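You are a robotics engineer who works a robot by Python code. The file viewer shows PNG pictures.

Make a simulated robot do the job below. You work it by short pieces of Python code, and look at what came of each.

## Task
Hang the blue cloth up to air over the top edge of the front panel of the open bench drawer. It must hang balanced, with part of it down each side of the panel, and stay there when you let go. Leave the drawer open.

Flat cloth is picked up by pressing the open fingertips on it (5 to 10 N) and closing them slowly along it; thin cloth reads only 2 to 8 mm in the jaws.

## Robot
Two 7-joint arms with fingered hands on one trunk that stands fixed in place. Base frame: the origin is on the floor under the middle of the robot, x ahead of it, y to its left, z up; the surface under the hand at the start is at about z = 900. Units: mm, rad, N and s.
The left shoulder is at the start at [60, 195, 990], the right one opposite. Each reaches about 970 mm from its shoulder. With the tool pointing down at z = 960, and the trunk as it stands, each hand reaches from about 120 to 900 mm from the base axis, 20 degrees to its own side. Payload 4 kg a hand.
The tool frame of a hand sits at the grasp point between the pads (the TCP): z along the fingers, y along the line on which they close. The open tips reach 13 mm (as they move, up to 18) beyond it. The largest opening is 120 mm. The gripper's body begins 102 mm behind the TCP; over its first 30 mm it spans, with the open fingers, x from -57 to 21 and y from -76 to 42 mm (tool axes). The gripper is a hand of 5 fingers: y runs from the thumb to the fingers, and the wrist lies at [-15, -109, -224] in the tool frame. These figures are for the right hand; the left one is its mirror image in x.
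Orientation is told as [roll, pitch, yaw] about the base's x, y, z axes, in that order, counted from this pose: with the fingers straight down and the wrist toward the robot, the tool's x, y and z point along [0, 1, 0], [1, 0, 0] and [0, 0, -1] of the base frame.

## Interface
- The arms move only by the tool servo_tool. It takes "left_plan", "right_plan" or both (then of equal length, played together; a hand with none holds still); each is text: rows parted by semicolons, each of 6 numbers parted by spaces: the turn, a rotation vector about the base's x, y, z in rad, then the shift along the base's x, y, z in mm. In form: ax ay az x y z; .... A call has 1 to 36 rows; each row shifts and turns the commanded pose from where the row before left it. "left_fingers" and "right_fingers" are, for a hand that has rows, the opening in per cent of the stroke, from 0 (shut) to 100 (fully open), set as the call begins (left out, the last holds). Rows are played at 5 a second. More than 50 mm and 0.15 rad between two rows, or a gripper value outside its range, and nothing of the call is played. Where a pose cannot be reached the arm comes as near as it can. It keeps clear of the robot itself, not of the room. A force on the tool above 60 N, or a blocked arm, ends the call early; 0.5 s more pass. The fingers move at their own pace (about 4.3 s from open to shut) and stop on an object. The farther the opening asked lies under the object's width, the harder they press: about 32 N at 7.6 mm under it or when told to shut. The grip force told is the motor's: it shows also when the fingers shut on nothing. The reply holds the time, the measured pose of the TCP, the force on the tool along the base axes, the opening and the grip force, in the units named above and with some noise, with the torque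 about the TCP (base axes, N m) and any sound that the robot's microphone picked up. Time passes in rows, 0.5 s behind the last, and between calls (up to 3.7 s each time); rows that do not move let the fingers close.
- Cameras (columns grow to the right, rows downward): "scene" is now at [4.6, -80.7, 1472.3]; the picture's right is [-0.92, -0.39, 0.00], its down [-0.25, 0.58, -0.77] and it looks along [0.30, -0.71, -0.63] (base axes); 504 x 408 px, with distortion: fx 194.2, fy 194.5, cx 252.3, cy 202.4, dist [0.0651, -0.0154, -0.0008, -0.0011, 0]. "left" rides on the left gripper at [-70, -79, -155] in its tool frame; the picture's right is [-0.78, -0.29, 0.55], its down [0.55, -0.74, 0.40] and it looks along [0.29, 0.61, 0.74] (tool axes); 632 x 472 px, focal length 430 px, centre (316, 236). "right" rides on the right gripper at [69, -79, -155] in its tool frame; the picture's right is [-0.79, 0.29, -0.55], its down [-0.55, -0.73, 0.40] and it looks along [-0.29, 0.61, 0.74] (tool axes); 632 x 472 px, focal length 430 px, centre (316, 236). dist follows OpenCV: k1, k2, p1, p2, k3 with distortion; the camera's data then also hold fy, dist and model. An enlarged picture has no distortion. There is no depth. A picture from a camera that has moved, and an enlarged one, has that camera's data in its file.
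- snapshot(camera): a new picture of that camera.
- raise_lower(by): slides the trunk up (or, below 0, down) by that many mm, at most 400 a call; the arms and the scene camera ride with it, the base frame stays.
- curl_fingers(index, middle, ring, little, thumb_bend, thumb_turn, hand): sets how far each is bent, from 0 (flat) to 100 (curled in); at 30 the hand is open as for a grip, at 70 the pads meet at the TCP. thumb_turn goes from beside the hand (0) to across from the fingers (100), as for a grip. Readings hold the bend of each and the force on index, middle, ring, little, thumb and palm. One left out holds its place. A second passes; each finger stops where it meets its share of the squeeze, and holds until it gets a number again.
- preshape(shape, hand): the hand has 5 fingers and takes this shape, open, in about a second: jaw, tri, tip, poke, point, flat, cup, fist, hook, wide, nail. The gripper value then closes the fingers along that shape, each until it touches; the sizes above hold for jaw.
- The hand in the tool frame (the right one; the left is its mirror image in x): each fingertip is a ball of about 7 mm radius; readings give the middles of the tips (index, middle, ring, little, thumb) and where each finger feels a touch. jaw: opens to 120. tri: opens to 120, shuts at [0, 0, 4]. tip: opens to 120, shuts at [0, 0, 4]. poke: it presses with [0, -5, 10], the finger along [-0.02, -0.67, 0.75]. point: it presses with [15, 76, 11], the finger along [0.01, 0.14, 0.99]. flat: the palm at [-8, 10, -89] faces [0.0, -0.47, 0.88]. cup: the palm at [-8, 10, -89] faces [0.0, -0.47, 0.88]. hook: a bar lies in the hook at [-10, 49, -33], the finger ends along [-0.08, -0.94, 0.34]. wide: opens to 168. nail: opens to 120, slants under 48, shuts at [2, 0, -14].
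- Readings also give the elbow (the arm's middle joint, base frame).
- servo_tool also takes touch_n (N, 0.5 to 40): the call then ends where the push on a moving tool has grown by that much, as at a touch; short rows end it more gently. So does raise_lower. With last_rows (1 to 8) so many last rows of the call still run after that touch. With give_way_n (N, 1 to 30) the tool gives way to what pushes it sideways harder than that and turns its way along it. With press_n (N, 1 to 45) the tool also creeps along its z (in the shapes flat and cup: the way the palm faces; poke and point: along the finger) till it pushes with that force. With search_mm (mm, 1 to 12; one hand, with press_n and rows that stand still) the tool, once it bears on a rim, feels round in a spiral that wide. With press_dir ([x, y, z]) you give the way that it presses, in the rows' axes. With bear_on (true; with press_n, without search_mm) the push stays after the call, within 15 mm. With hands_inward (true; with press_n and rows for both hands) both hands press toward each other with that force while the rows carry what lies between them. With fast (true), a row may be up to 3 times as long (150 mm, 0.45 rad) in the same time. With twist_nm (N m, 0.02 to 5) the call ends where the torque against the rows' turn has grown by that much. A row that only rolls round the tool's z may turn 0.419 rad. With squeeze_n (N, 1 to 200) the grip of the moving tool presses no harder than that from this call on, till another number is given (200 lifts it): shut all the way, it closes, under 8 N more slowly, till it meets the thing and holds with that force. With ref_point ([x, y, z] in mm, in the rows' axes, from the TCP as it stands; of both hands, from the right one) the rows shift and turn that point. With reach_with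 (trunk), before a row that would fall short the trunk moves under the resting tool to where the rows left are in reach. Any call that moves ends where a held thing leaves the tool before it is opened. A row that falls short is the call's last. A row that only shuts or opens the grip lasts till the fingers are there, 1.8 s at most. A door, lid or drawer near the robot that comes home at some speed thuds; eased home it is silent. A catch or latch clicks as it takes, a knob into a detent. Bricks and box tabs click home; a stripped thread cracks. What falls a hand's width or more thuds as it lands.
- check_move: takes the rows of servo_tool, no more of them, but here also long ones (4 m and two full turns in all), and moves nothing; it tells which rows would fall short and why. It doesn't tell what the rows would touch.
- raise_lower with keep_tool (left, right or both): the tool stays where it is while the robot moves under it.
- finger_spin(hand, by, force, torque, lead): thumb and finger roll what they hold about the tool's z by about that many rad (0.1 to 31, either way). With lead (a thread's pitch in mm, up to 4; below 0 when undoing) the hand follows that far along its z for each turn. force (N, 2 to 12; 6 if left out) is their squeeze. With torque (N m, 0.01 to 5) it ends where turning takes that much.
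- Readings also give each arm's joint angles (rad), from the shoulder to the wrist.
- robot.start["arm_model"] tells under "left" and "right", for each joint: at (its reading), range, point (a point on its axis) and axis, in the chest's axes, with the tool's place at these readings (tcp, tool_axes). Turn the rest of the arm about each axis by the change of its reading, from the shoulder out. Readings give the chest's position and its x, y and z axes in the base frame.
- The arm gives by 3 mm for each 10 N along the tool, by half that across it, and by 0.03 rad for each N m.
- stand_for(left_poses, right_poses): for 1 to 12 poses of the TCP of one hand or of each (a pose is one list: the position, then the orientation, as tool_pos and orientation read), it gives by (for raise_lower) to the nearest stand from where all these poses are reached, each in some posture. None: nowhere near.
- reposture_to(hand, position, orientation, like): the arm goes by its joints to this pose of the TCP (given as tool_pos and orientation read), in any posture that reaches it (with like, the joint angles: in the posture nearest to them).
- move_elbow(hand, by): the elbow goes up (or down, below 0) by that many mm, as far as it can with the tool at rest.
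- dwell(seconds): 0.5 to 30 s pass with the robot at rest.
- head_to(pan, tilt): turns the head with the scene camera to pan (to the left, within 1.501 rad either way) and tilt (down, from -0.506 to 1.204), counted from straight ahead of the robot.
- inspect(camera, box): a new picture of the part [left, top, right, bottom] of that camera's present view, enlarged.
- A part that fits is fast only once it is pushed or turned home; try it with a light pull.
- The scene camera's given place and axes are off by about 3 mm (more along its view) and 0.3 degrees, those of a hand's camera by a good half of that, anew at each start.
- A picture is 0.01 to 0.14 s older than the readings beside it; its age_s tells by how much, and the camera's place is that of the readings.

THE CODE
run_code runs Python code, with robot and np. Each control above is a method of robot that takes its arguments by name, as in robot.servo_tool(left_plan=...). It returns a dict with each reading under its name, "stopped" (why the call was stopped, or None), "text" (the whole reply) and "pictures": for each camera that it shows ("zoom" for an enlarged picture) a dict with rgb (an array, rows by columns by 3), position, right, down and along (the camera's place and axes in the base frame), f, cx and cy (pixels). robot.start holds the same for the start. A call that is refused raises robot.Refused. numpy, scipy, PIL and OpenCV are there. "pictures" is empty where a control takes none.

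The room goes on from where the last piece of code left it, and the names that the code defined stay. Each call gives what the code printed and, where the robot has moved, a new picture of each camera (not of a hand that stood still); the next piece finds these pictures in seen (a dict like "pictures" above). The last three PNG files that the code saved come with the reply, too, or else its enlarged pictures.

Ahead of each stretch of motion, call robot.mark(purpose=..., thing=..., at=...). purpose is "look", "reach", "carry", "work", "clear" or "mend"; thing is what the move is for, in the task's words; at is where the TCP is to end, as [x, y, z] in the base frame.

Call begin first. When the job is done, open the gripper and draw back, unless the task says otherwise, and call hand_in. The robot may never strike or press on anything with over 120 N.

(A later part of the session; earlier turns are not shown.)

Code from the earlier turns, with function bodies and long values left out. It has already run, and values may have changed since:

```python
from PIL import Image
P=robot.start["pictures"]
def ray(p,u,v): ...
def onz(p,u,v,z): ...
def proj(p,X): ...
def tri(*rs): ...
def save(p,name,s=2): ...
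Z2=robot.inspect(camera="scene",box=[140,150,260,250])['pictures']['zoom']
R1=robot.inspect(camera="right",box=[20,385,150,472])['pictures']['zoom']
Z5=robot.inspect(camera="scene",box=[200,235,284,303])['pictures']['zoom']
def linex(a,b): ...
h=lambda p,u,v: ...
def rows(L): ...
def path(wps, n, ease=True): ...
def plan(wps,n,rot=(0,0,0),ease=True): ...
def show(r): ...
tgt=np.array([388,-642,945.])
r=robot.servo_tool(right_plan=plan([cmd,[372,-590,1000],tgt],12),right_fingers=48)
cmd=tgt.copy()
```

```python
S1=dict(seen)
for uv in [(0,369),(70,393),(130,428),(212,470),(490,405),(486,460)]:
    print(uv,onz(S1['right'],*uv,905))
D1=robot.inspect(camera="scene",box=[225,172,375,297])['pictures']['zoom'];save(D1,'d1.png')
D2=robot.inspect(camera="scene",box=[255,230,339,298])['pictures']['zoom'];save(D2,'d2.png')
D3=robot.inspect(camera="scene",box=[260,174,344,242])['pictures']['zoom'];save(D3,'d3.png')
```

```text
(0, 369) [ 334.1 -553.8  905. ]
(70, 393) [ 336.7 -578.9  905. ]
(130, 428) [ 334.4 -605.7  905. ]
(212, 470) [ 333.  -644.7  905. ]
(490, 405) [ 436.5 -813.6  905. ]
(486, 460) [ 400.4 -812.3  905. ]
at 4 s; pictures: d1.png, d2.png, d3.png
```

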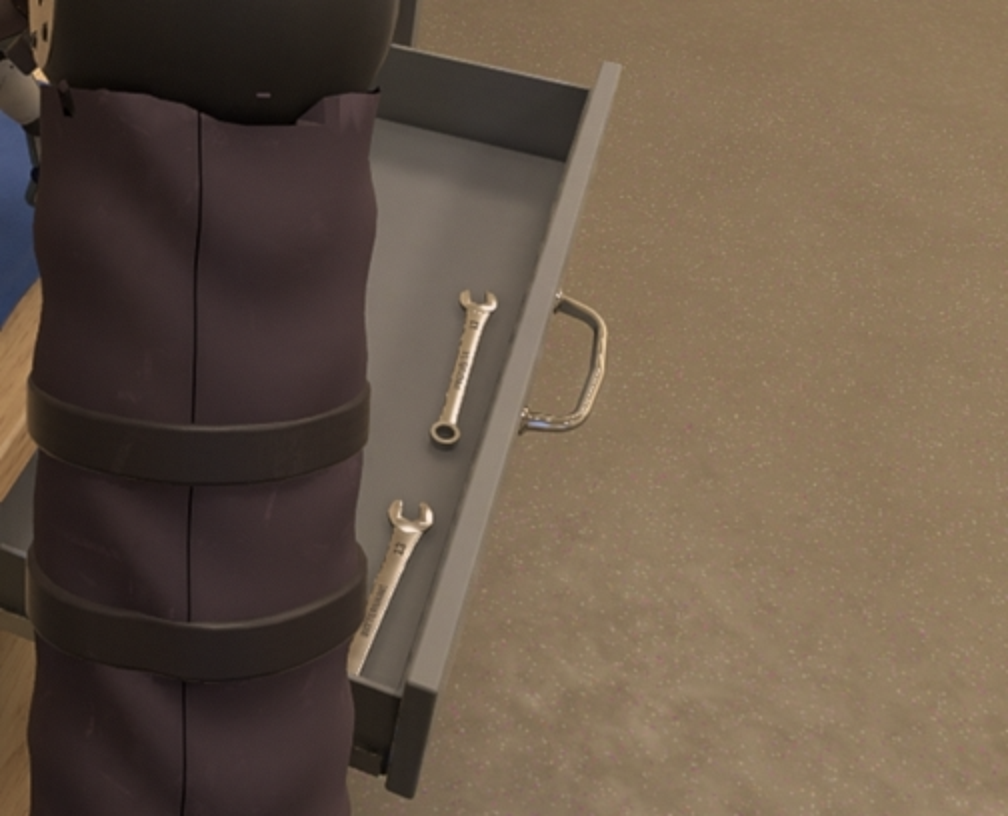

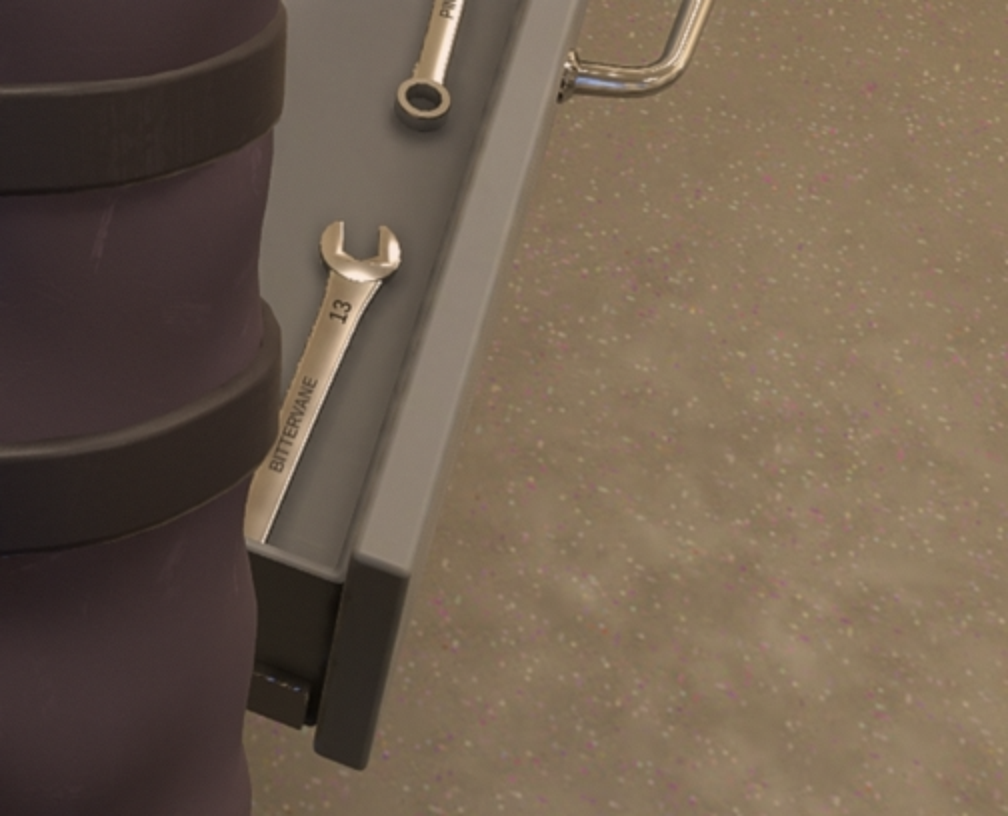

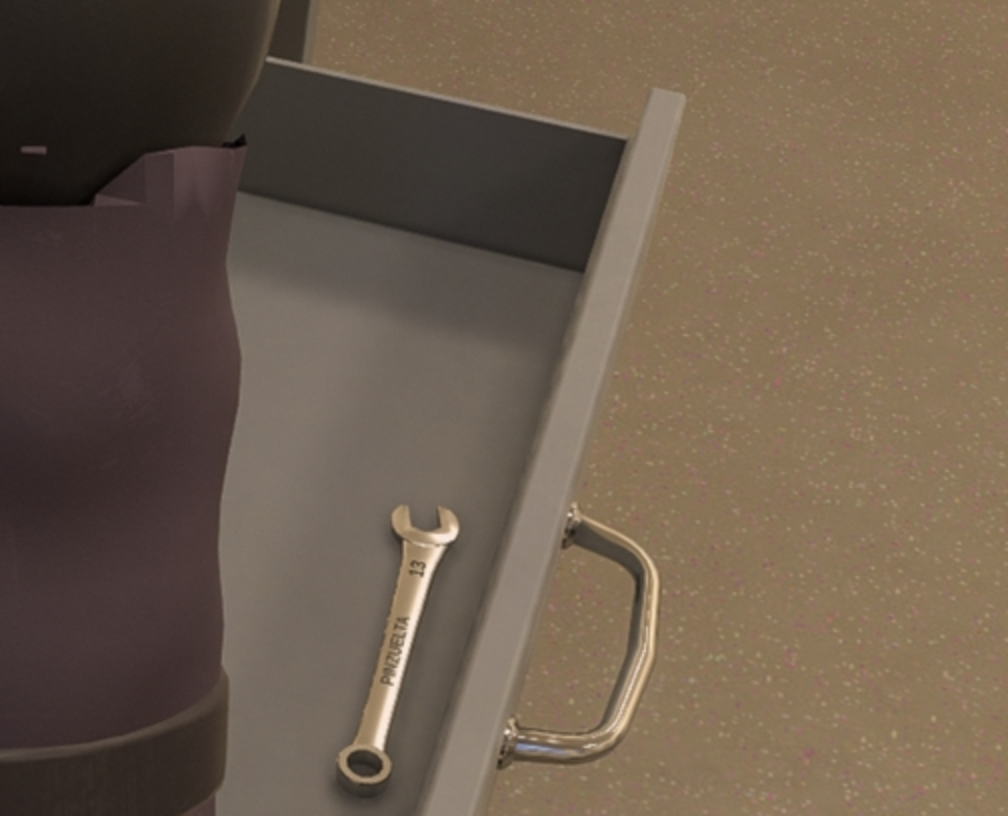

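```python
def ony(p,u,v,y):
    o,d=ray(p,u,v); return o+d*(y-o[1])/d[1]
print('near wall top',onz(D2,335/2,577/2,834))
fw=onz(D3,628/2,138/2,834);print('far wall top',fw, 'floor',ony(D3,583/2,271/2,fw[1]))
for z in (850,860,870):
    a=onz(D2,355/2,555/2,z);b=onz(D2,409/2,574/2,z);c=onz(D3,652/2,89/2,z);d=onz(D3,686/2,95/2,z)
    print(z,a,b,c,d,'bottom',ony(D2,365/2,770/2,b[1]))
for z in (780,800,820):
    print('handle',z,onz(D3,505/2,742/2,z),onz(D3,570/2,527/2,z),onz(D3,655/2,640/2,z))
print('spanner',onz(D3,363/2,768/2,755),onz(D3,426/2,515/2,755),onz(D2,360/2,240/2,755),onz(D2,255/2,530/2,755))
```

```text
near wall top [  48.7 -459.   834. ]
far wall top [   52.2 -1078.8   834. ] floor [   58.8 -1078.8   751.1]
850 [  44.2 -458.3  850. ] [  28.5 -458.7  850. ] [   47.6 -1100.9   850. ] [   31.6 -1102.    850. ] bottom [  28.6 -458.7  733.8]
860 [  43.6 -452.3  860. ] [  28.2 -452.6  860. ] [   46.9 -1084.5   860. ] [   31.2 -1085.6   860. ] bottom [  28.2 -452.6  745.7]
870 [  43.  -446.2  870. ] [  27.8 -446.5  870. ] [   46.2 -1068.1   870. ] [   30.8 -1069.2   870. ] bottom [  27.8 -446.5  757.6]
handle 780 [  28.9 -726.   780. ] [  28.5 -856.3  780. ] [ -15.6 -803.5  780. ]
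handle 800 [  28.2 -707.4  800. ] [  27.8 -833.9  800. ] [ -15.  -782.6  800. ]
handle 820 [  27.5 -688.7  820. ] [  27.2 -811.5  820. ] [ -14.4 -761.7  820. ]
spanner [  78.7 -713.9  755. ] [  89.7 -867.   755. ] [  83.1 -639.6  755. ] [  83.3 -511.6  755. ]
at 4 s; pictures: none, as the robot has not moved
```

```python
robot.mark(purpose="reach",thing="blue cloth",at=[388,-642,915])
L=[[0,-0.009,0,0,0,-5]]*3+[[0,0,0,0,0,-4]]+[[0,0,0,0,0,-2]]*10
r=robot.servo_tool(right_plan=rows(L),touch_n=3)
show(r)
```

```text
stopped stopped in row 13 (right hand): the force on the tool changed by as much as was asked; the commanded pose now lies on the row's line, as far along as the tool got
clock 6.9
right_tool_pos [387.0, -639.7, 916.0]
right_orientation [0.0, -0.023, -0.003]
right_wrist_force [0.6, 0.0, 2.3]
right_ft_torque [0.04, 0.06, 0.0]
right_grip_width 58.1
right_finger_force 0.1
right_shape jaw
right_bend [51.0, 51.0, 51.0, 51.0, 51.0, 100.0]
right_finger forces [0.0, 0.0, 0.0, 0.0, 0.1, 0.1]
right_fingertips [[6.0, 36.2, 5.5], [-11.3, 36.2, 5.7], [-27.3, 36.7, -0.8], [-42.4, 40.8, -15.3], [0.2, -37.5, 3.9]]
right_joint angles [0.572, 0.143, -0.407, 1.588, 0.572, 0.833, -1.339]
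right_elbow [122.3, -363.7, 1292.9]
chest position [0.5, -1.7, 989.6]
at 7 s; pictures: scene, right
```

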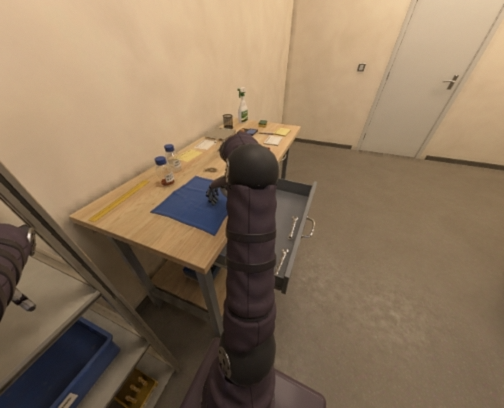

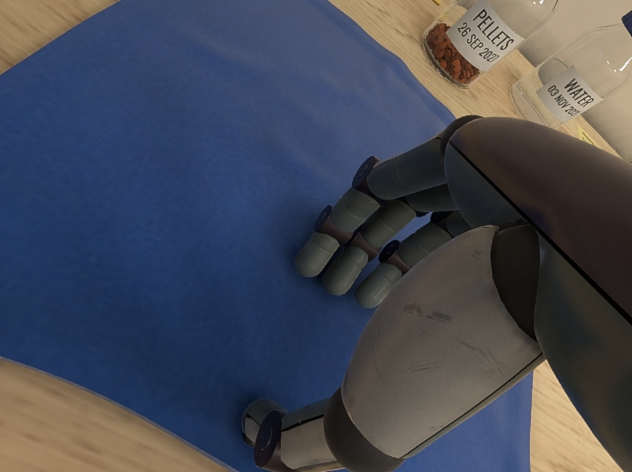

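```python
robot.mark(purpose="work",thing="blue cloth",at=[388,-641,913])
Z6=[0]*6
r=robot.servo_tool(right_plan=rows([Z6]*4),press_n=7)
show(r)
if r['right_wrist_force'][2]>4.5:
    r=robot.servo_tool(right_plan=rows([Z6]*13),press_n=7,right_fingers=0)
    show(r)
```

```text
stopped None
clock 7.8
right_tool_pos [386.5, -642.1, 914.3]
right_orientation [0.0, -0.02, -0.001]
right_wrist_force [-0.5, 1.0, 7.9]
right_mean force [0.47, 1.02, 4.61]
right_ft_torque [0.03, 0.21, -0.01]
right_grip_width 57.9
right_finger_force 0.1
right_shape jaw
right_bend [51.0, 51.0, 51.0, 51.0, 51.0, 100.0]
right_finger forces [0.0, 0.0, 0.0, 0.0, 0.0, 0.1]
right_fingertips [[6.0, 36.2, 5.5], [-11.3, 36.2, 5.7], [-27.3, 36.7, -0.8], [-42.4, 40.8, -15.3], [0.2, -37.5, 3.9]]
right_joint angles [0.574, 0.147, -0.407, 1.587, 0.574, 0.834, -1.342]
right_elbow [123.9, -367.8, 1293.5]
chest position [0.4, -1.3, 989.8]
stopped None
clock 13.4
right_tool_pos [385.3, -642.6, 914.8]
right_orientation [-0.004, -0.022, -0.003]
right_wrist_force [0.3, -1.8, 6.5]
right_mean force [-1.12, -0.81, 6.73]
right_ft_torque [0.02, 0.13, -0.01]
right_grip_width 0.0
right_finger_force 32.6
right_shape jaw
right_bend [72.0, 73.0, 71.0, 72.0, 60.0, 100.0]
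right_finger forces [0.0, 0.1, 0.0, 0.1, 0.0, 0.1]
right_fingertips [[5.9, -3.7, 3.2], [-8.7, -3.7, 2.6], [-27.7, -0.6, 0.8], [-42.5, 2.5, -14.7], [0.4, -20.1, 2.0]]
right_joint angles [0.576, 0.145, -0.407, 1.587, 0.578, 0.833, -1.346]
right_elbow [125.0, -369.6, 1291.3]
chest position [0.3, -1.6, 989.7]
at 14 s; pictures: scene, right
```

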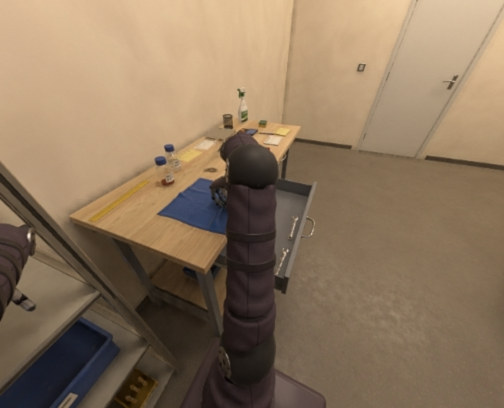

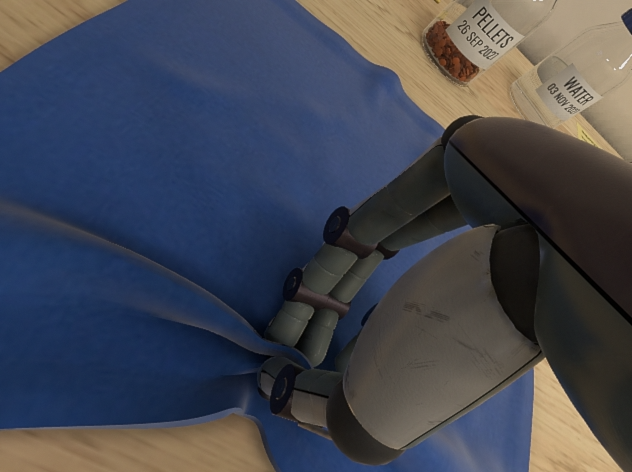

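```python
cmd=np.array([388,-642,912.5])
tgt=np.array([310,-640,1050.])
robot.mark(purpose="carry",thing="blue cloth",at=tgt.tolist())
r=robot.servo_tool(right_plan=plan([cmd,[380,-642,955],tgt],14))
cmd=tgt.copy(); show(r)
E1=robot.inspect(camera="scene",box=[140,140,290,262])['pictures']['zoom'];save(E1,'e1.png')
```

```text
stopped None
clock 17.9
right_tool_pos [309.0, -637.9, 1049.4]
right_orientation [-0.002, -0.023, -0.003]
right_wrist_force [0.2, -0.9, -0.5]
right_ft_torque [-0.01, -0.01, 0.05]
right_grip_width 0.0
right_finger_force 32.1
right_shape jaw
right_bend [72.0, 72.0, 71.0, 72.0, 60.0, 100.0]
right_finger forces [0.0, 0.1, 0.0, 0.0, 0.0, 0.1]
right_fingertips [[5.7, -3.5, 4.6], [-8.4, -2.9, 2.8], [-27.7, -0.6, 0.8], [-42.5, 2.5, -14.7], [0.7, -19.2, 3.0]]
right_joint angles [0.55, -0.112, -0.417, 1.513, 0.37, 1.103, -1.162]
right_elbow [46.8, -325.7, 1321.0]
chest position [0.3, -1.7, 989.7]
at 19 s; pictures: scene, right, e1.png
```

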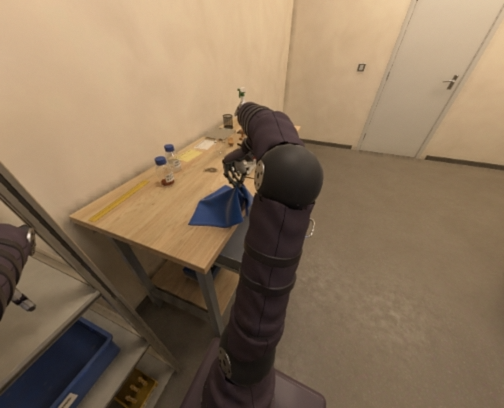

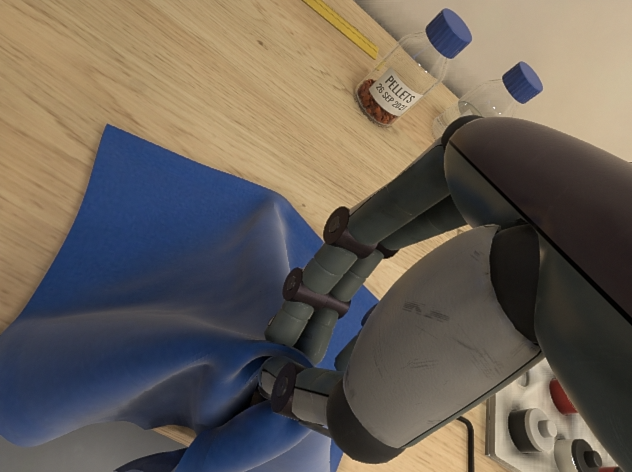

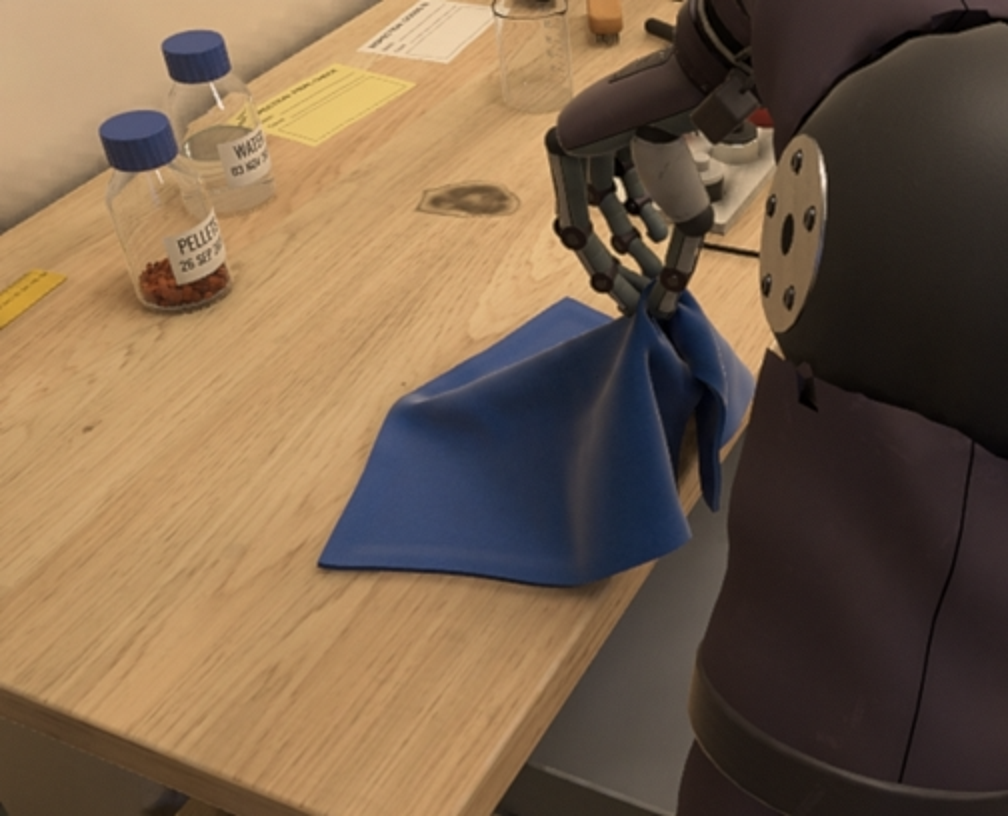

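```python
S2=dict(seen)
print('trail corner',tri(h(E1,320,565),ray(S2['right'],107,124)))
print('trail far corner',onz(E1,568/2,297/2,903))
print('side',onz(E1,580/2,585/2,903))
print('bend',tri(h(E1,690,540),ray(S2['right'],100,425)),tri(h(E1,690,540),ray(S2['right'],30,446)))
print('far wing tip',tri(h(E1,715,510),ray(S2['right'],115,470)))
for y in (-580,-620,-660,-700): print(ony(E1,715/2,510/2,y))
R3=robot.inspect(camera="right",box=[0,230,330,472])['pictures']['zoom'];save(R3,'r3.png')
E2=robot.inspect(camera="scene",box=[185,165,269,233])['pictures']['zoom'];save(E2,'e2.png')
```

```text
trail corner (array([ 456.8, -489.2,  908.4]), [np.float64(1.4027229560602714), np.float64(1.40272295606028)])
trail far corner [ 462.2 -803.5  903. ]
side [ 307.2 -539.2  903. ]
bend (array([ 270.2, -604.9,  895.3]), [np.float64(3.6132497208172474), np.float64(3.61324972081719)]) (array([ 249.5, -574.9,  930. ]), [np.float64(1.5677009635449453), np.float64(1.5677009635449264)])
far wing tip (array([ 255.1, -621.3,  911.9]), [np.float64(0.9934730966233878), np.float64(0.9934730966234013)])
[ 237.  -580.   954.4]
[ 255.6 -620.   912.8]
[ 274.2 -660.   871.3]
[ 292.9 -700.   829.7]
at 24 s; pictures: r3.png, e2.png
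```

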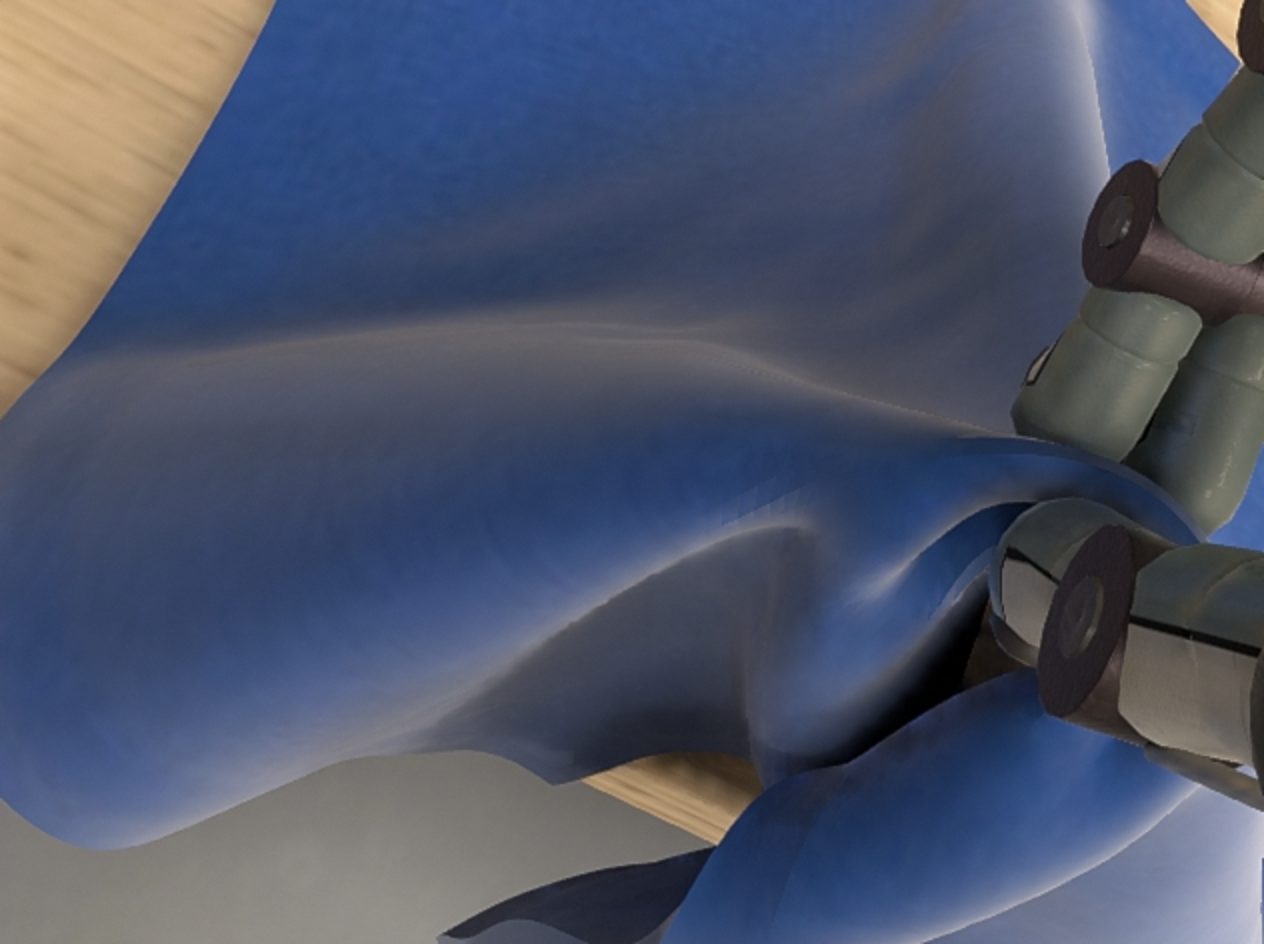

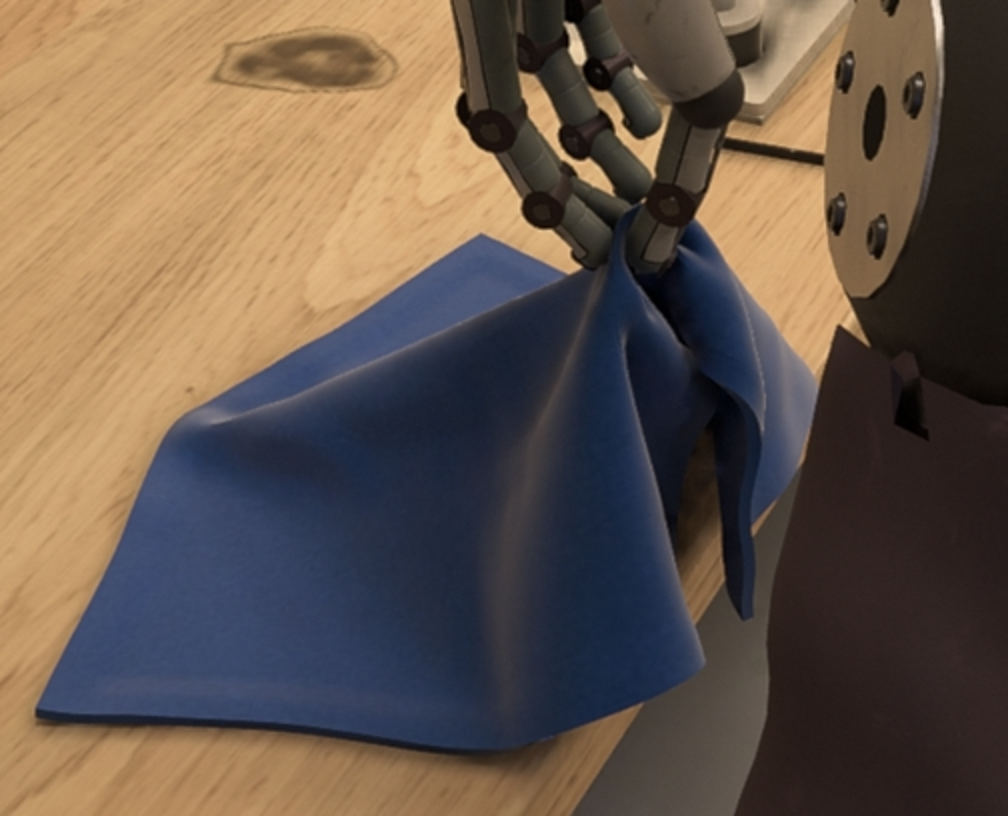

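```python
tgt=np.array([100,-635,1042.])
pl=plan([cmd,[220,-638,1055],tgt],16)
print(robot.check_move(right_plan=pl)['text'])
robot.mark(purpose="carry",thing="blue cloth",at=tgt.tolist())
r=robot.servo_tool(right_plan=pl)
cmd=tgt.copy(); show(r)
F1=robot.inspect(camera="scene",box=[215,160,385,298])['pictures']['zoom'];save(F1,'f1.png')
```

```text
every row is in reach
right fingertips at the last pose, as now bent (base frame): [[96.0, -628.0, 1037.0], [96.0, -642.0, 1039.0], [99.0, -662.0, 1041.0], [101.0, -676.0, 1056.0], [80.0, -633.0, 1038.0]]
stopped None
clock 30.7
right_tool_pos [97.7, -632.5, 1041.4]
right_orientation [-0.001, -0.027, -0.002]
right_wrist_force [-0.1, -0.2, -0.3]
right_ft_torque [0.02, 0.0, -0.01]
right_grip_width 0.0
right_finger_force 32.3
right_shape jaw
right_bend [72.0, 72.0, 71.0, 72.0, 60.0, 100.0]
right_finger forces [0.0, 0.0, 0.0, 0.0, 0.0, 0.0]
right_fingertips [[5.7, -3.5, 4.6], [-7.6, -2.7, 2.3], [-27.7, -0.6, 0.8], [-42.5, 2.5, -14.7], [0.7, -19.2, 3.0]]
right_joint angles [0.642, -0.283, -0.754, 1.585, 0.431, 1.349, -1.546]
right_elbow [-13.9, -290.3, 1319.5]
chest position [-0.2, -1.7, 989.4]
at 32 s; pictures: scene, right, f1.png
```

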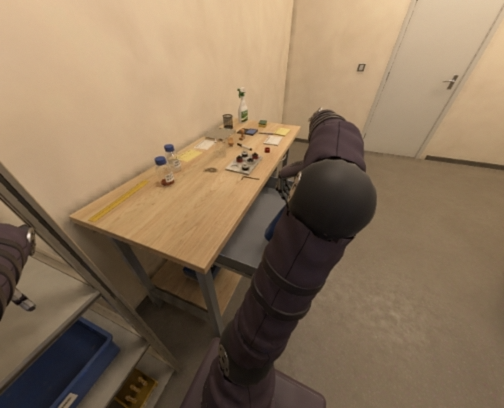

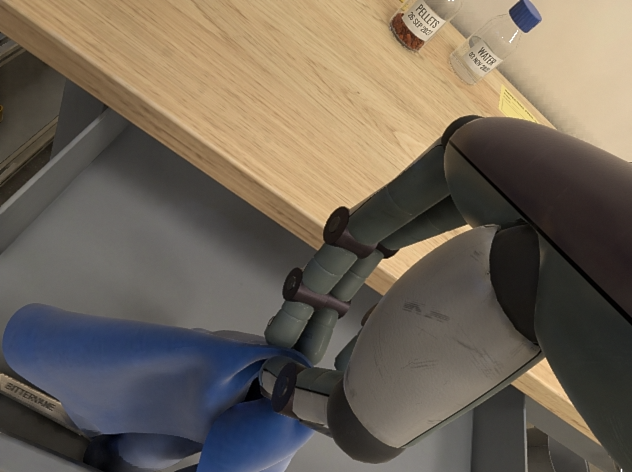

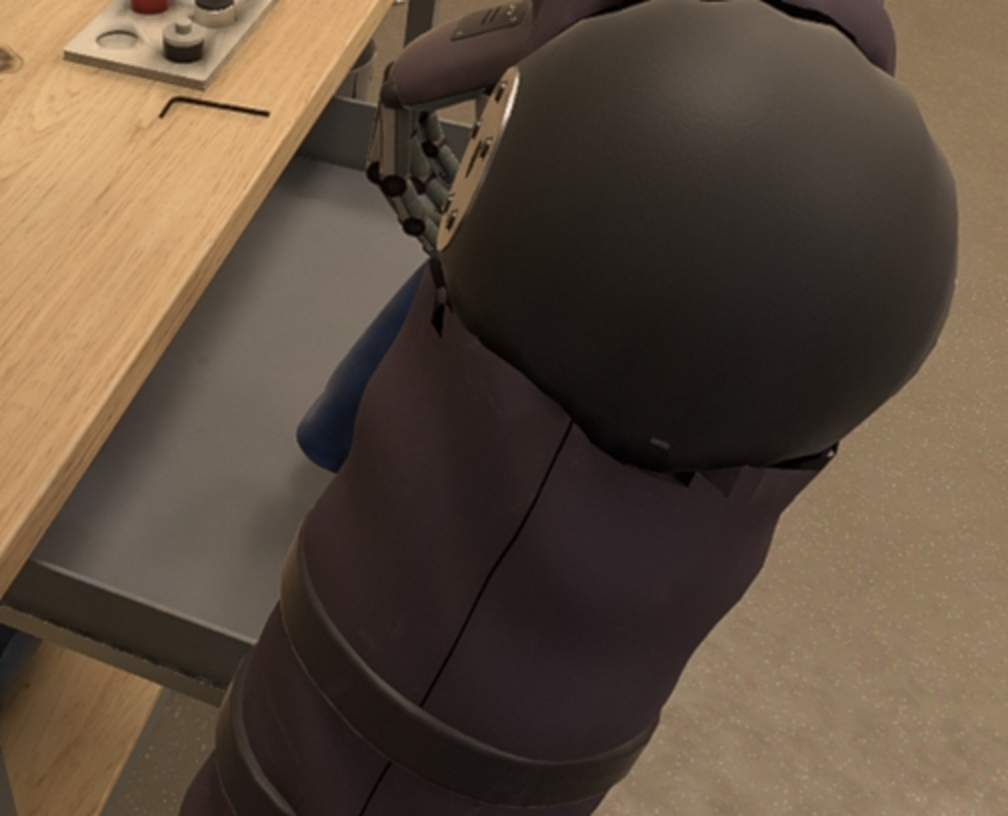

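```python
S3=dict(seen)
robot.mark(purpose="look",thing="blue cloth and front panel of the drawer",at=cmd.tolist())
r=robot.move_elbow(hand="right",by=-100)
show(r)
F2=robot.inspect(camera="scene",box=[225,170,375,298])['pictures']['zoom'];save(F2,'f2.png')
R4=robot.inspect(camera="right",box=[0,240,320,472])['pictures']['zoom'];save(R4,'r4.png')
```

```text
stopped None
clock 34.3
right_tool_pos [97.3, -632.5, 1041.6]
right_orientation [0.0, -0.027, -0.002]
right_wrist_force [0.1, -0.3, 0.0]
right_ft_torque [0.01, -0.06, 0.0]
right_grip_width 0.0
right_finger_force 31.6
right_shape jaw
right_bend [72.0, 72.0, 72.0, 72.0, 60.0, 100.0]
right_finger forces [0.0, 0.1, 0.0, 0.0, 0.0, 0.0]
right_fingertips [[5.7, -3.5, 4.6], [-7.6, -2.7, 2.3], [-27.7, -0.6, 0.8], [-42.5, 2.5, -14.7], [0.7, -19.2, 3.0]]
right_joint angles [-0.047, -0.803, -0.798, 1.73, -0.302, 1.279, -0.932]
right_elbow [-174.2, -321.6, 1224.6]
chest position [1.2, -1.9, 989.9]
at 35 s; pictures: scene, f2.png, r4.png
```

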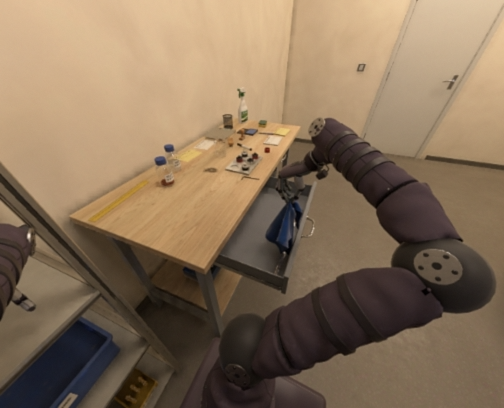

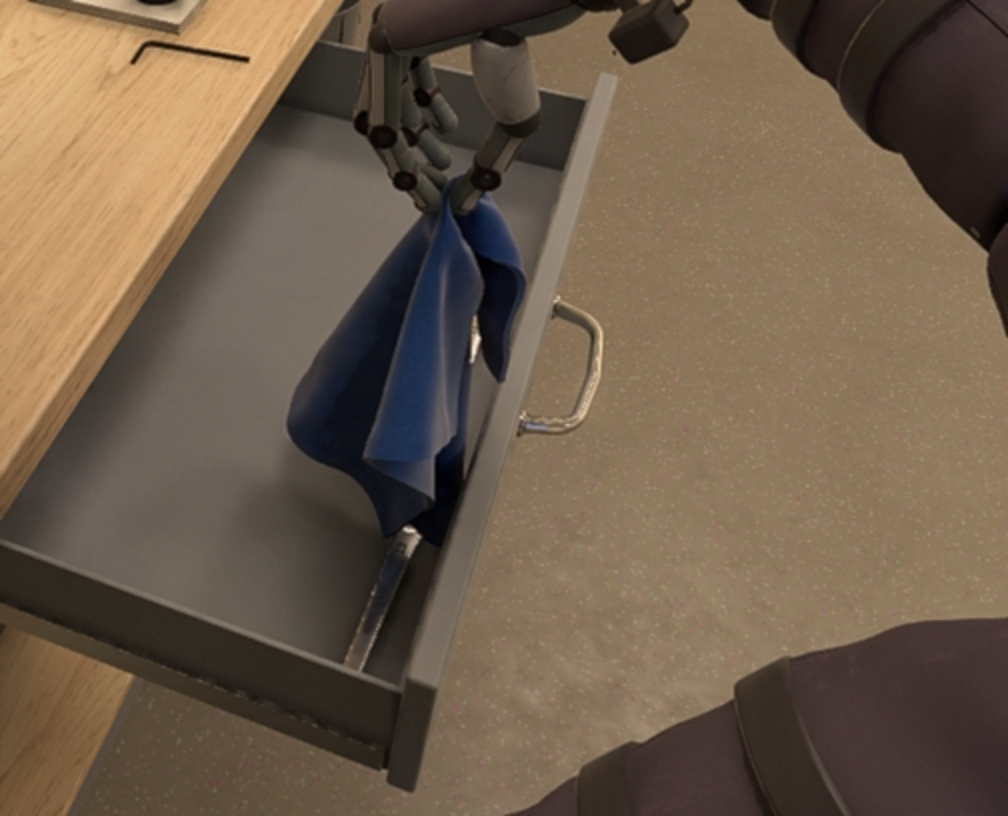

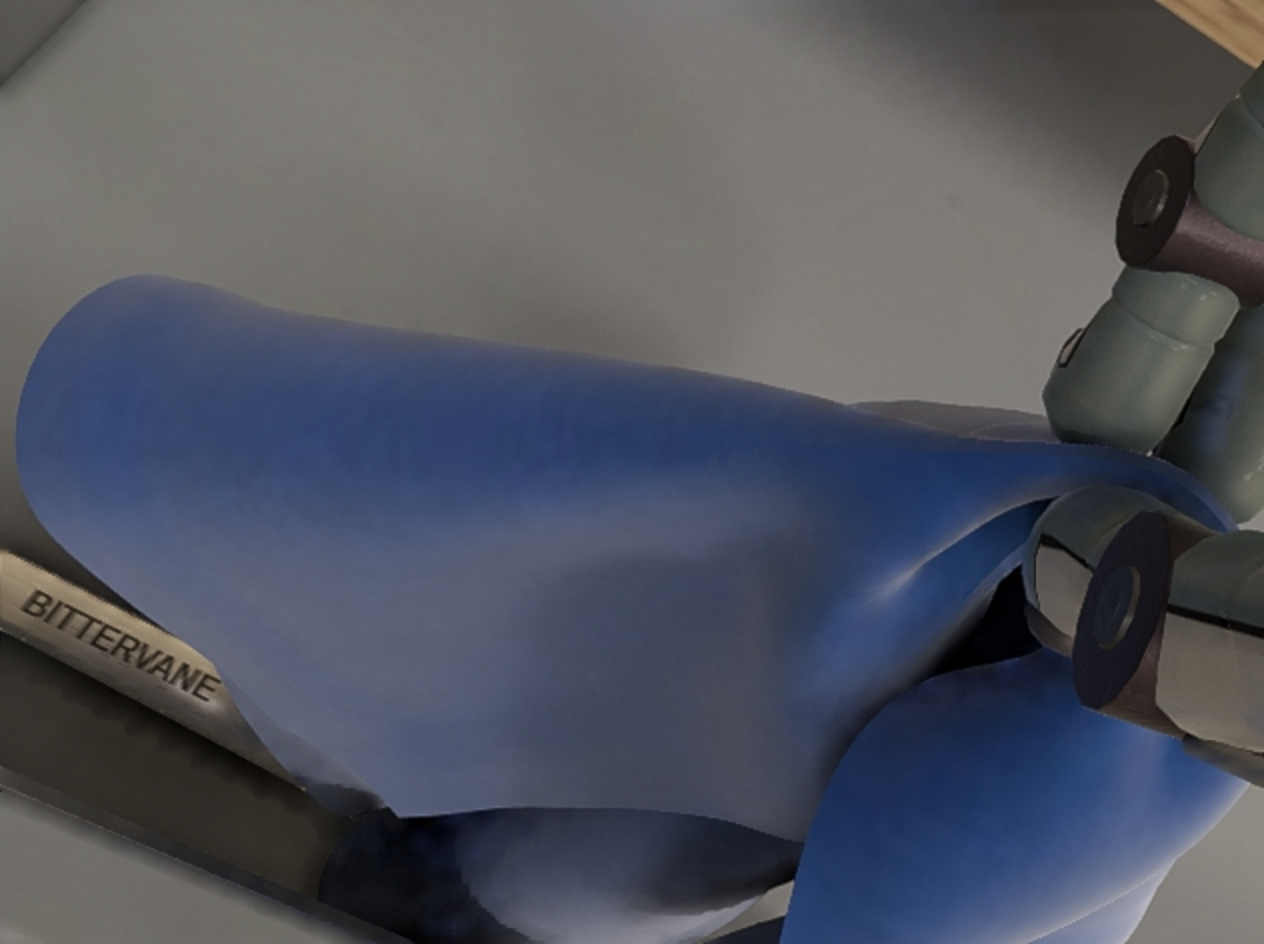

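```python
def saveb(p,name,g=0.6,s=2):
    a=(255*(p['rgb']/255.)**g).astype(np.uint8); im=Image.fromarray(a); im.resize((im.width*s,im.height*s),Image.BICUBIC).save(name)
F3=robot.inspect(camera="scene",box=[245,193,329,261])['pictures']['zoom'];saveb(F3,'f3.png')
R5=robot.inspect(camera="right",box=[40,350,200,472])['pictures']['zoom'];saveb(R5,'r5.png')
print('near lead corner',tri(h(F2,434,502),h(R4,398,816)))
print('near trail corner',tri(h(F2,388,538),h(R4,335,812)))
print('other',tri(h(F2,432,543),h(R4,322,880)))
print('fold',tri(h(F2,366,458),h(R4,110,285)))
print('panel inner edge',onz(R4,0,775/2,860),onz(R4,340/2,940/2,860))
```

```text
near lead corner (array([  65.3, -616.8,  800.2]), [np.float64(1.0540608335572514), np.float64(1.0540608335573167)])
near trail corner (array([  78.8, -610.8,  754.3]), [np.float64(12.82801923683596), np.float64(12.828019236835956)])
other (array([  58. , -615.2,  759.5]), [np.float64(4.506369630822773), np.float64(4.506369630822755)])
fold (array([  94.3, -530.8,  925.4]), [np.float64(2.7612443900985033), np.float64(2.7612443900984953)])
panel inner edge [  40.9 -554.8  860. ] [  38.4 -610.8  860. ]
at 35 s; pictures: f3.png, r5.png
```

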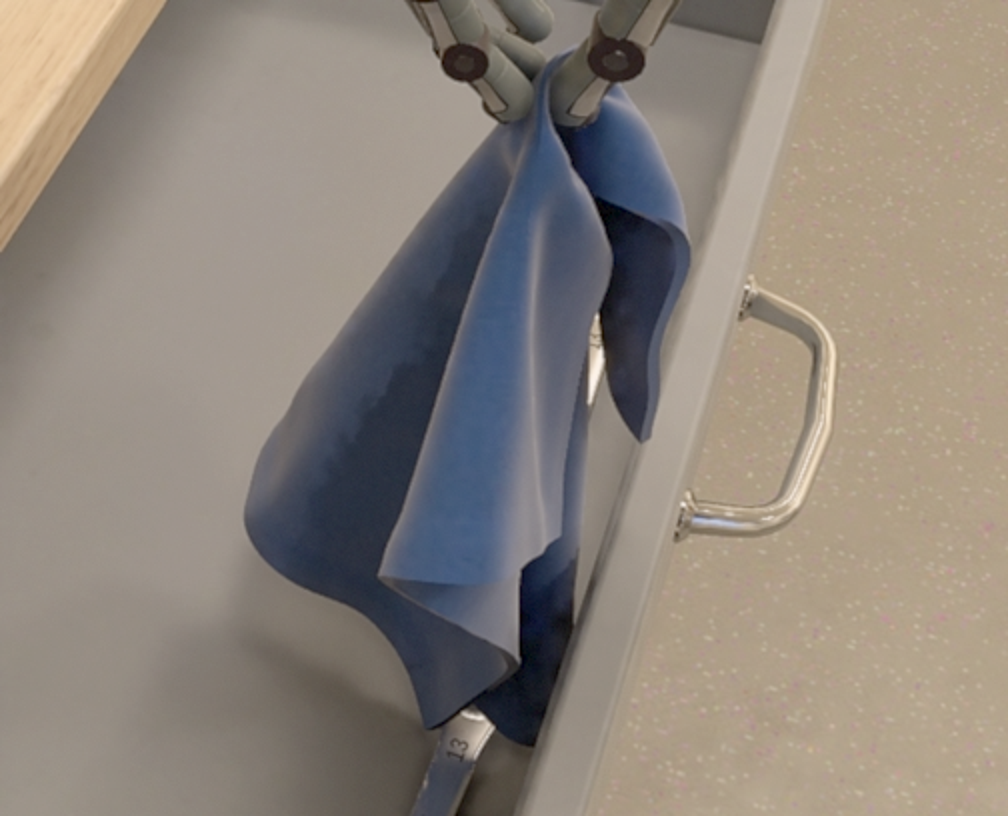

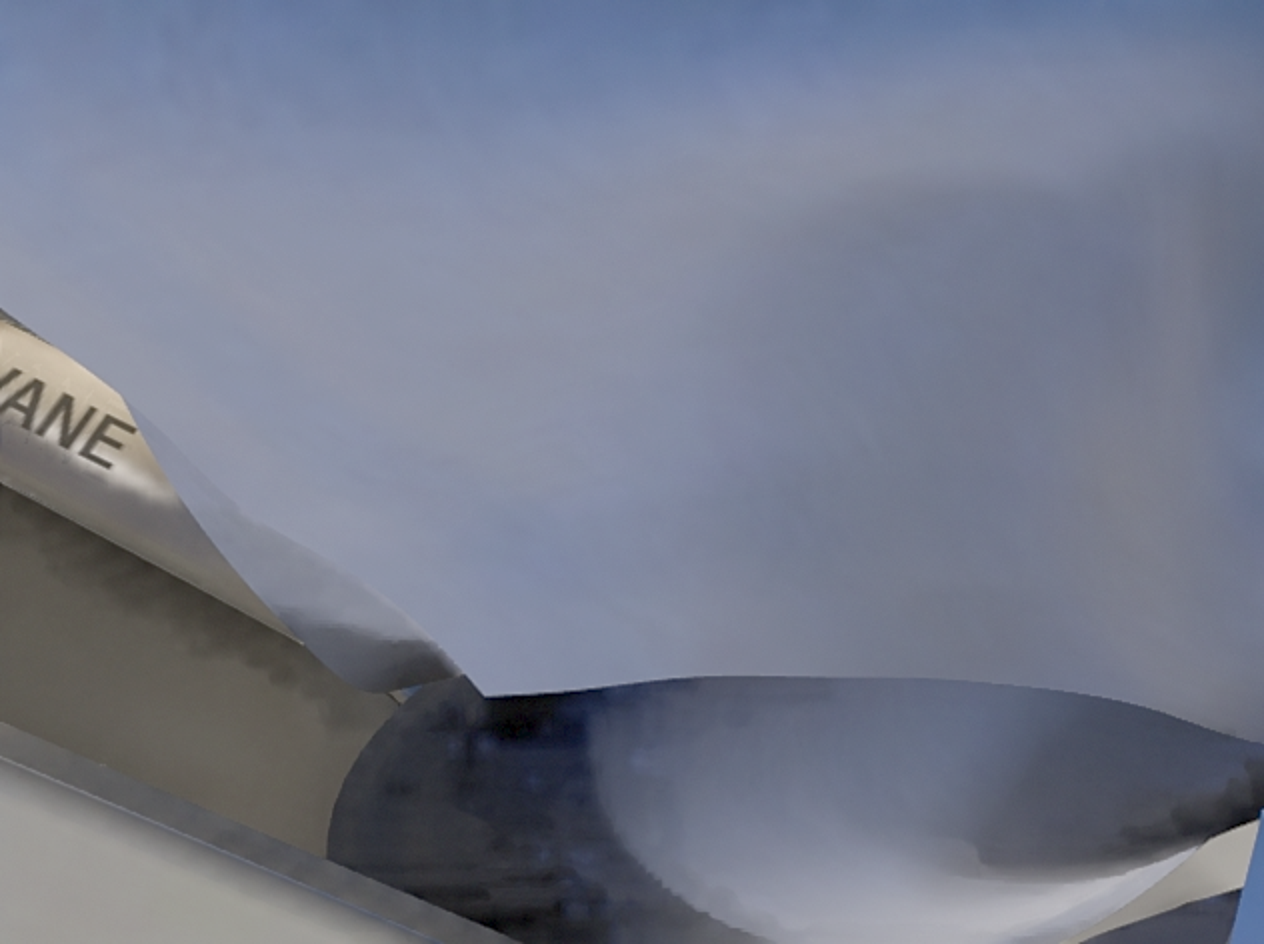

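```python
print('near lead corner',tri(h(F3,555,540),h(R4,398,816)))
tgt=np.array([5,-635,1028.])
pl=plan([cmd,[50,-635,1038],tgt],10)
print(robot.check_move(right_plan=pl)['text'])
robot.mark(purpose="carry",thing="blue cloth",at=tgt.tolist())
r=robot.servo_tool(right_plan=pl)
cmd=tgt.copy(); show(r)
G1=robot.inspect(camera="scene",box=[255,190,355,271])['pictures']['zoom'];saveb(G1,'g1.png')
G2=robot.inspect(camera="right",box=[0,200,360,472])['pictures']['zoom'];saveb(G2,'g2.png')
```

```text
near lead corner (array([  57.8, -606.6,  878.8]), [np.float64(3.2875573737326564), np.float64(3.2875573737326658)])
every row is in reach
right fingertips at the last pose, as now bent (base frame): [[1.0, -628.0, 1023.0], [1.0, -642.0, 1025.0], [4.0, -662.0, 1027.0], [7.0, -676.0, 1042.0], [-15.0, -633.0, 1023.0]]
stopped None
clock 38.3
right_tool_pos [4.6, -633.0, 1027.9]
right_orientation [0.0, -0.027, -0.002]
right_wrist_force [0.7, -0.5, 0.2]
right_ft_torque [-0.03, 0.01, -0.01]
right_grip_width 0.0
right_finger_force 32.3
right_shape jaw
right_bend [72.0, 72.0, 72.0, 72.0, 60.0, 100.0]
right_finger forces [0.0, 0.0, 0.0, 0.1, 0.0, 0.0]
right_fingertips [[5.7, -3.5, 4.6], [-7.6, -2.7, 2.3], [-27.7, -0.6, 0.8], [-42.5, 2.5, -14.7], [0.7, -19.2, 3.0]]
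right_joint angles [0.009, -0.92, -0.845, 1.676, -0.342, 1.41, -1.059]
right_elbow [-203.7, -299.0, 1201.3]
chest position [1.0, -1.8, 989.9]
at 40 s; pictures: scene, right, g1.png, g2.png
```

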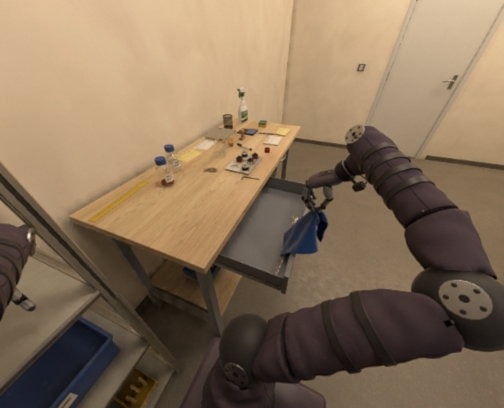

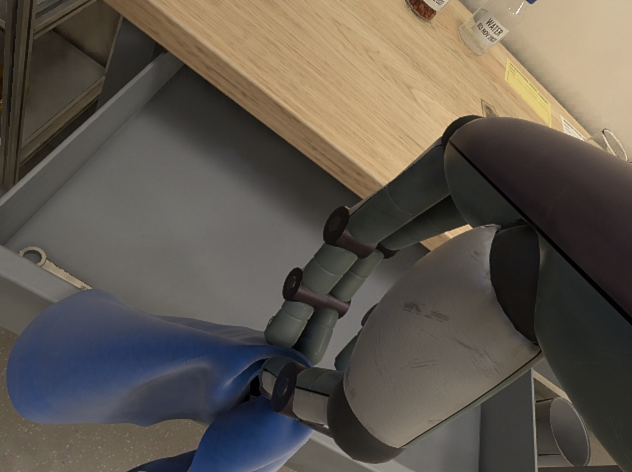

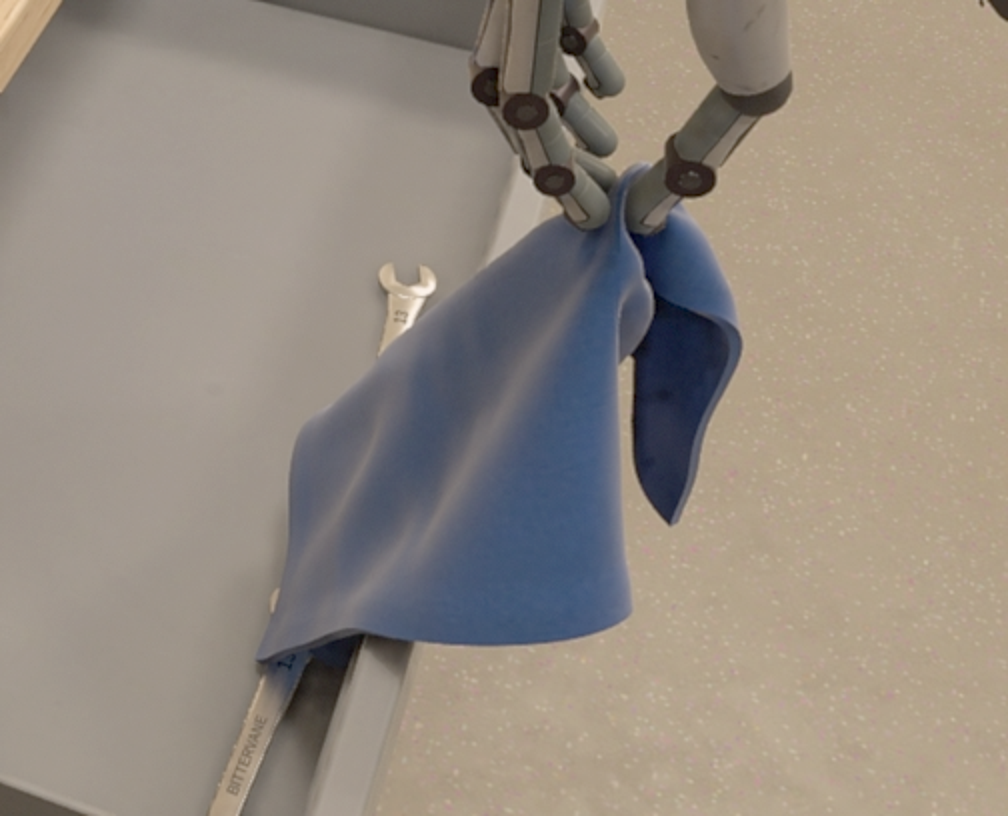

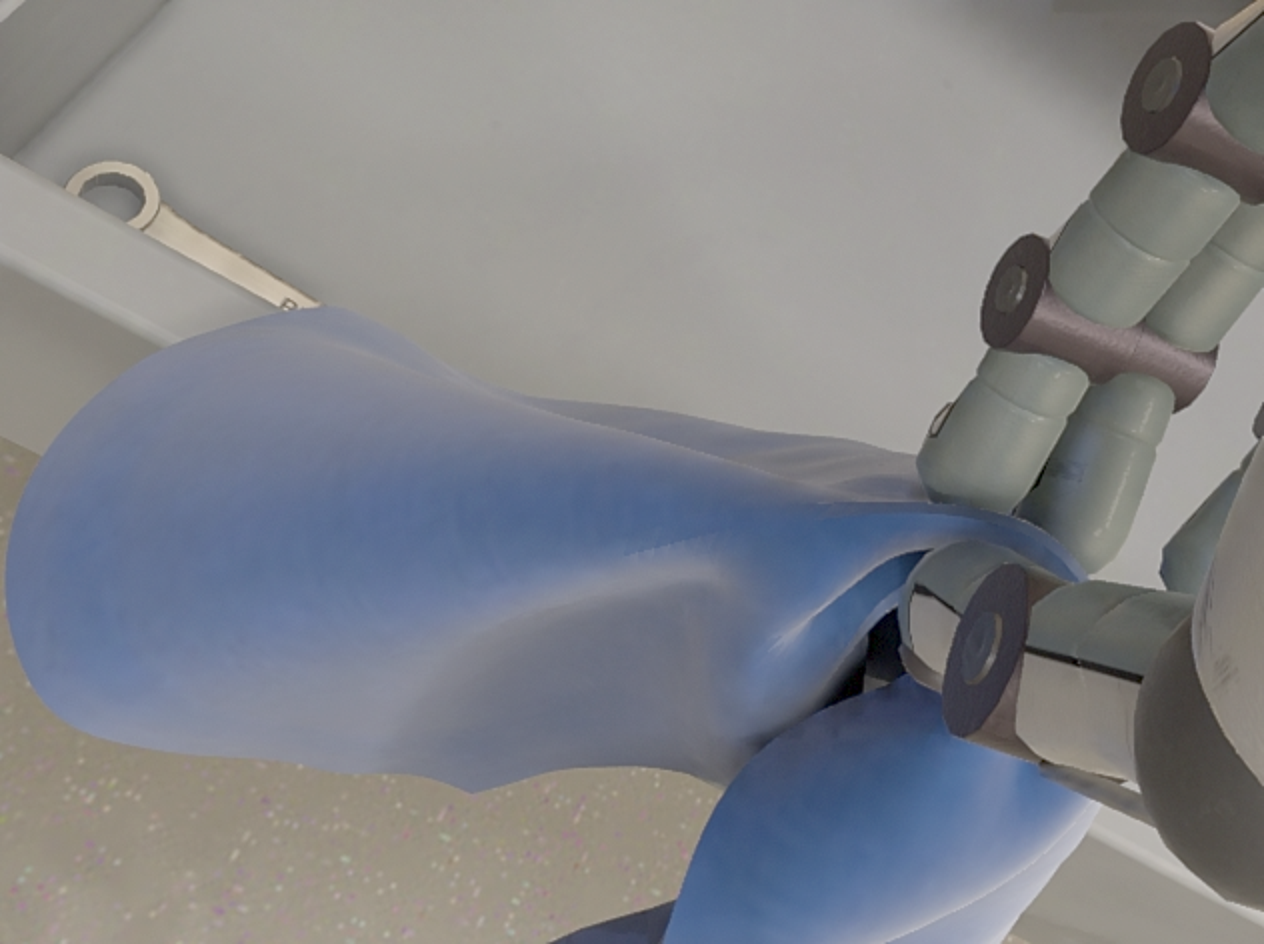

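```python
S4=dict(seen)
def onx(p,u,v,x):
    o,d=ray(p,u,v); return o+d*(x-o[0])/d[0]
print('panel by scene',onz(G1,362/2,640/2,860),onz(G1,410/2,650/2,860))
print('panel inner',onx(G2,0,156/2,44),onx(G2,280/2,310/2,44),'outer',onx(G2,0,250/2,28.5),onx(G2,160/2,342/2,28.5))
print('near trail corner',tri(h(G1,260,660),h(G2,325,307)))
print('hem at panel',tri(h(G1,380,635),h(G2,165,348)))
print('hem fold',tri(h(G1,630,612),h(G2,100,738)))
print('far lead tip',tri(h(G1,674,522),h(G2,545,944)))
for y in (-620,-650,-680): print('back lobe',ony(G1,300/2,430/2,y))
G3=robot.inspect(camera="right",box=[270,370,420,472])['pictures']['zoom'];saveb(G3,'g3.png')
```

```text
panel by scene [  46.4 -549.3  860. ] [  29.  -551.9  860. ]
panel inner [  44.  -482.   851.5] [  44.  -540.3  850.6] outer [  28.5 -493.5  850.6] [  28.5 -525.7  846.4]
near trail corner (array([  72.7, -548.7,  820.1]), [np.float64(11.807766763683185), np.float64(11.80776676368317)])
hem at panel (array([  28.9, -533.5,  879.9]), [np.float64(11.311953411677576), np.float64(11.311953411677537)])
hem fold (array([ -41.9, -561.3,  906.1]), [np.float64(2.12591577802305), np.float64(2.1259157780230926)])
far lead tip (array([ -46.6, -641.6,  873.5]), [np.float64(5.246835768075849), np.float64(5.246835768075871)])
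back lobe [  92.6 -620.   883.1]
back lobe [  97.6 -650.   850.3]
back lobe [ 102.5 -680.   817.5]
at 41 s; pictures: g3.png
```

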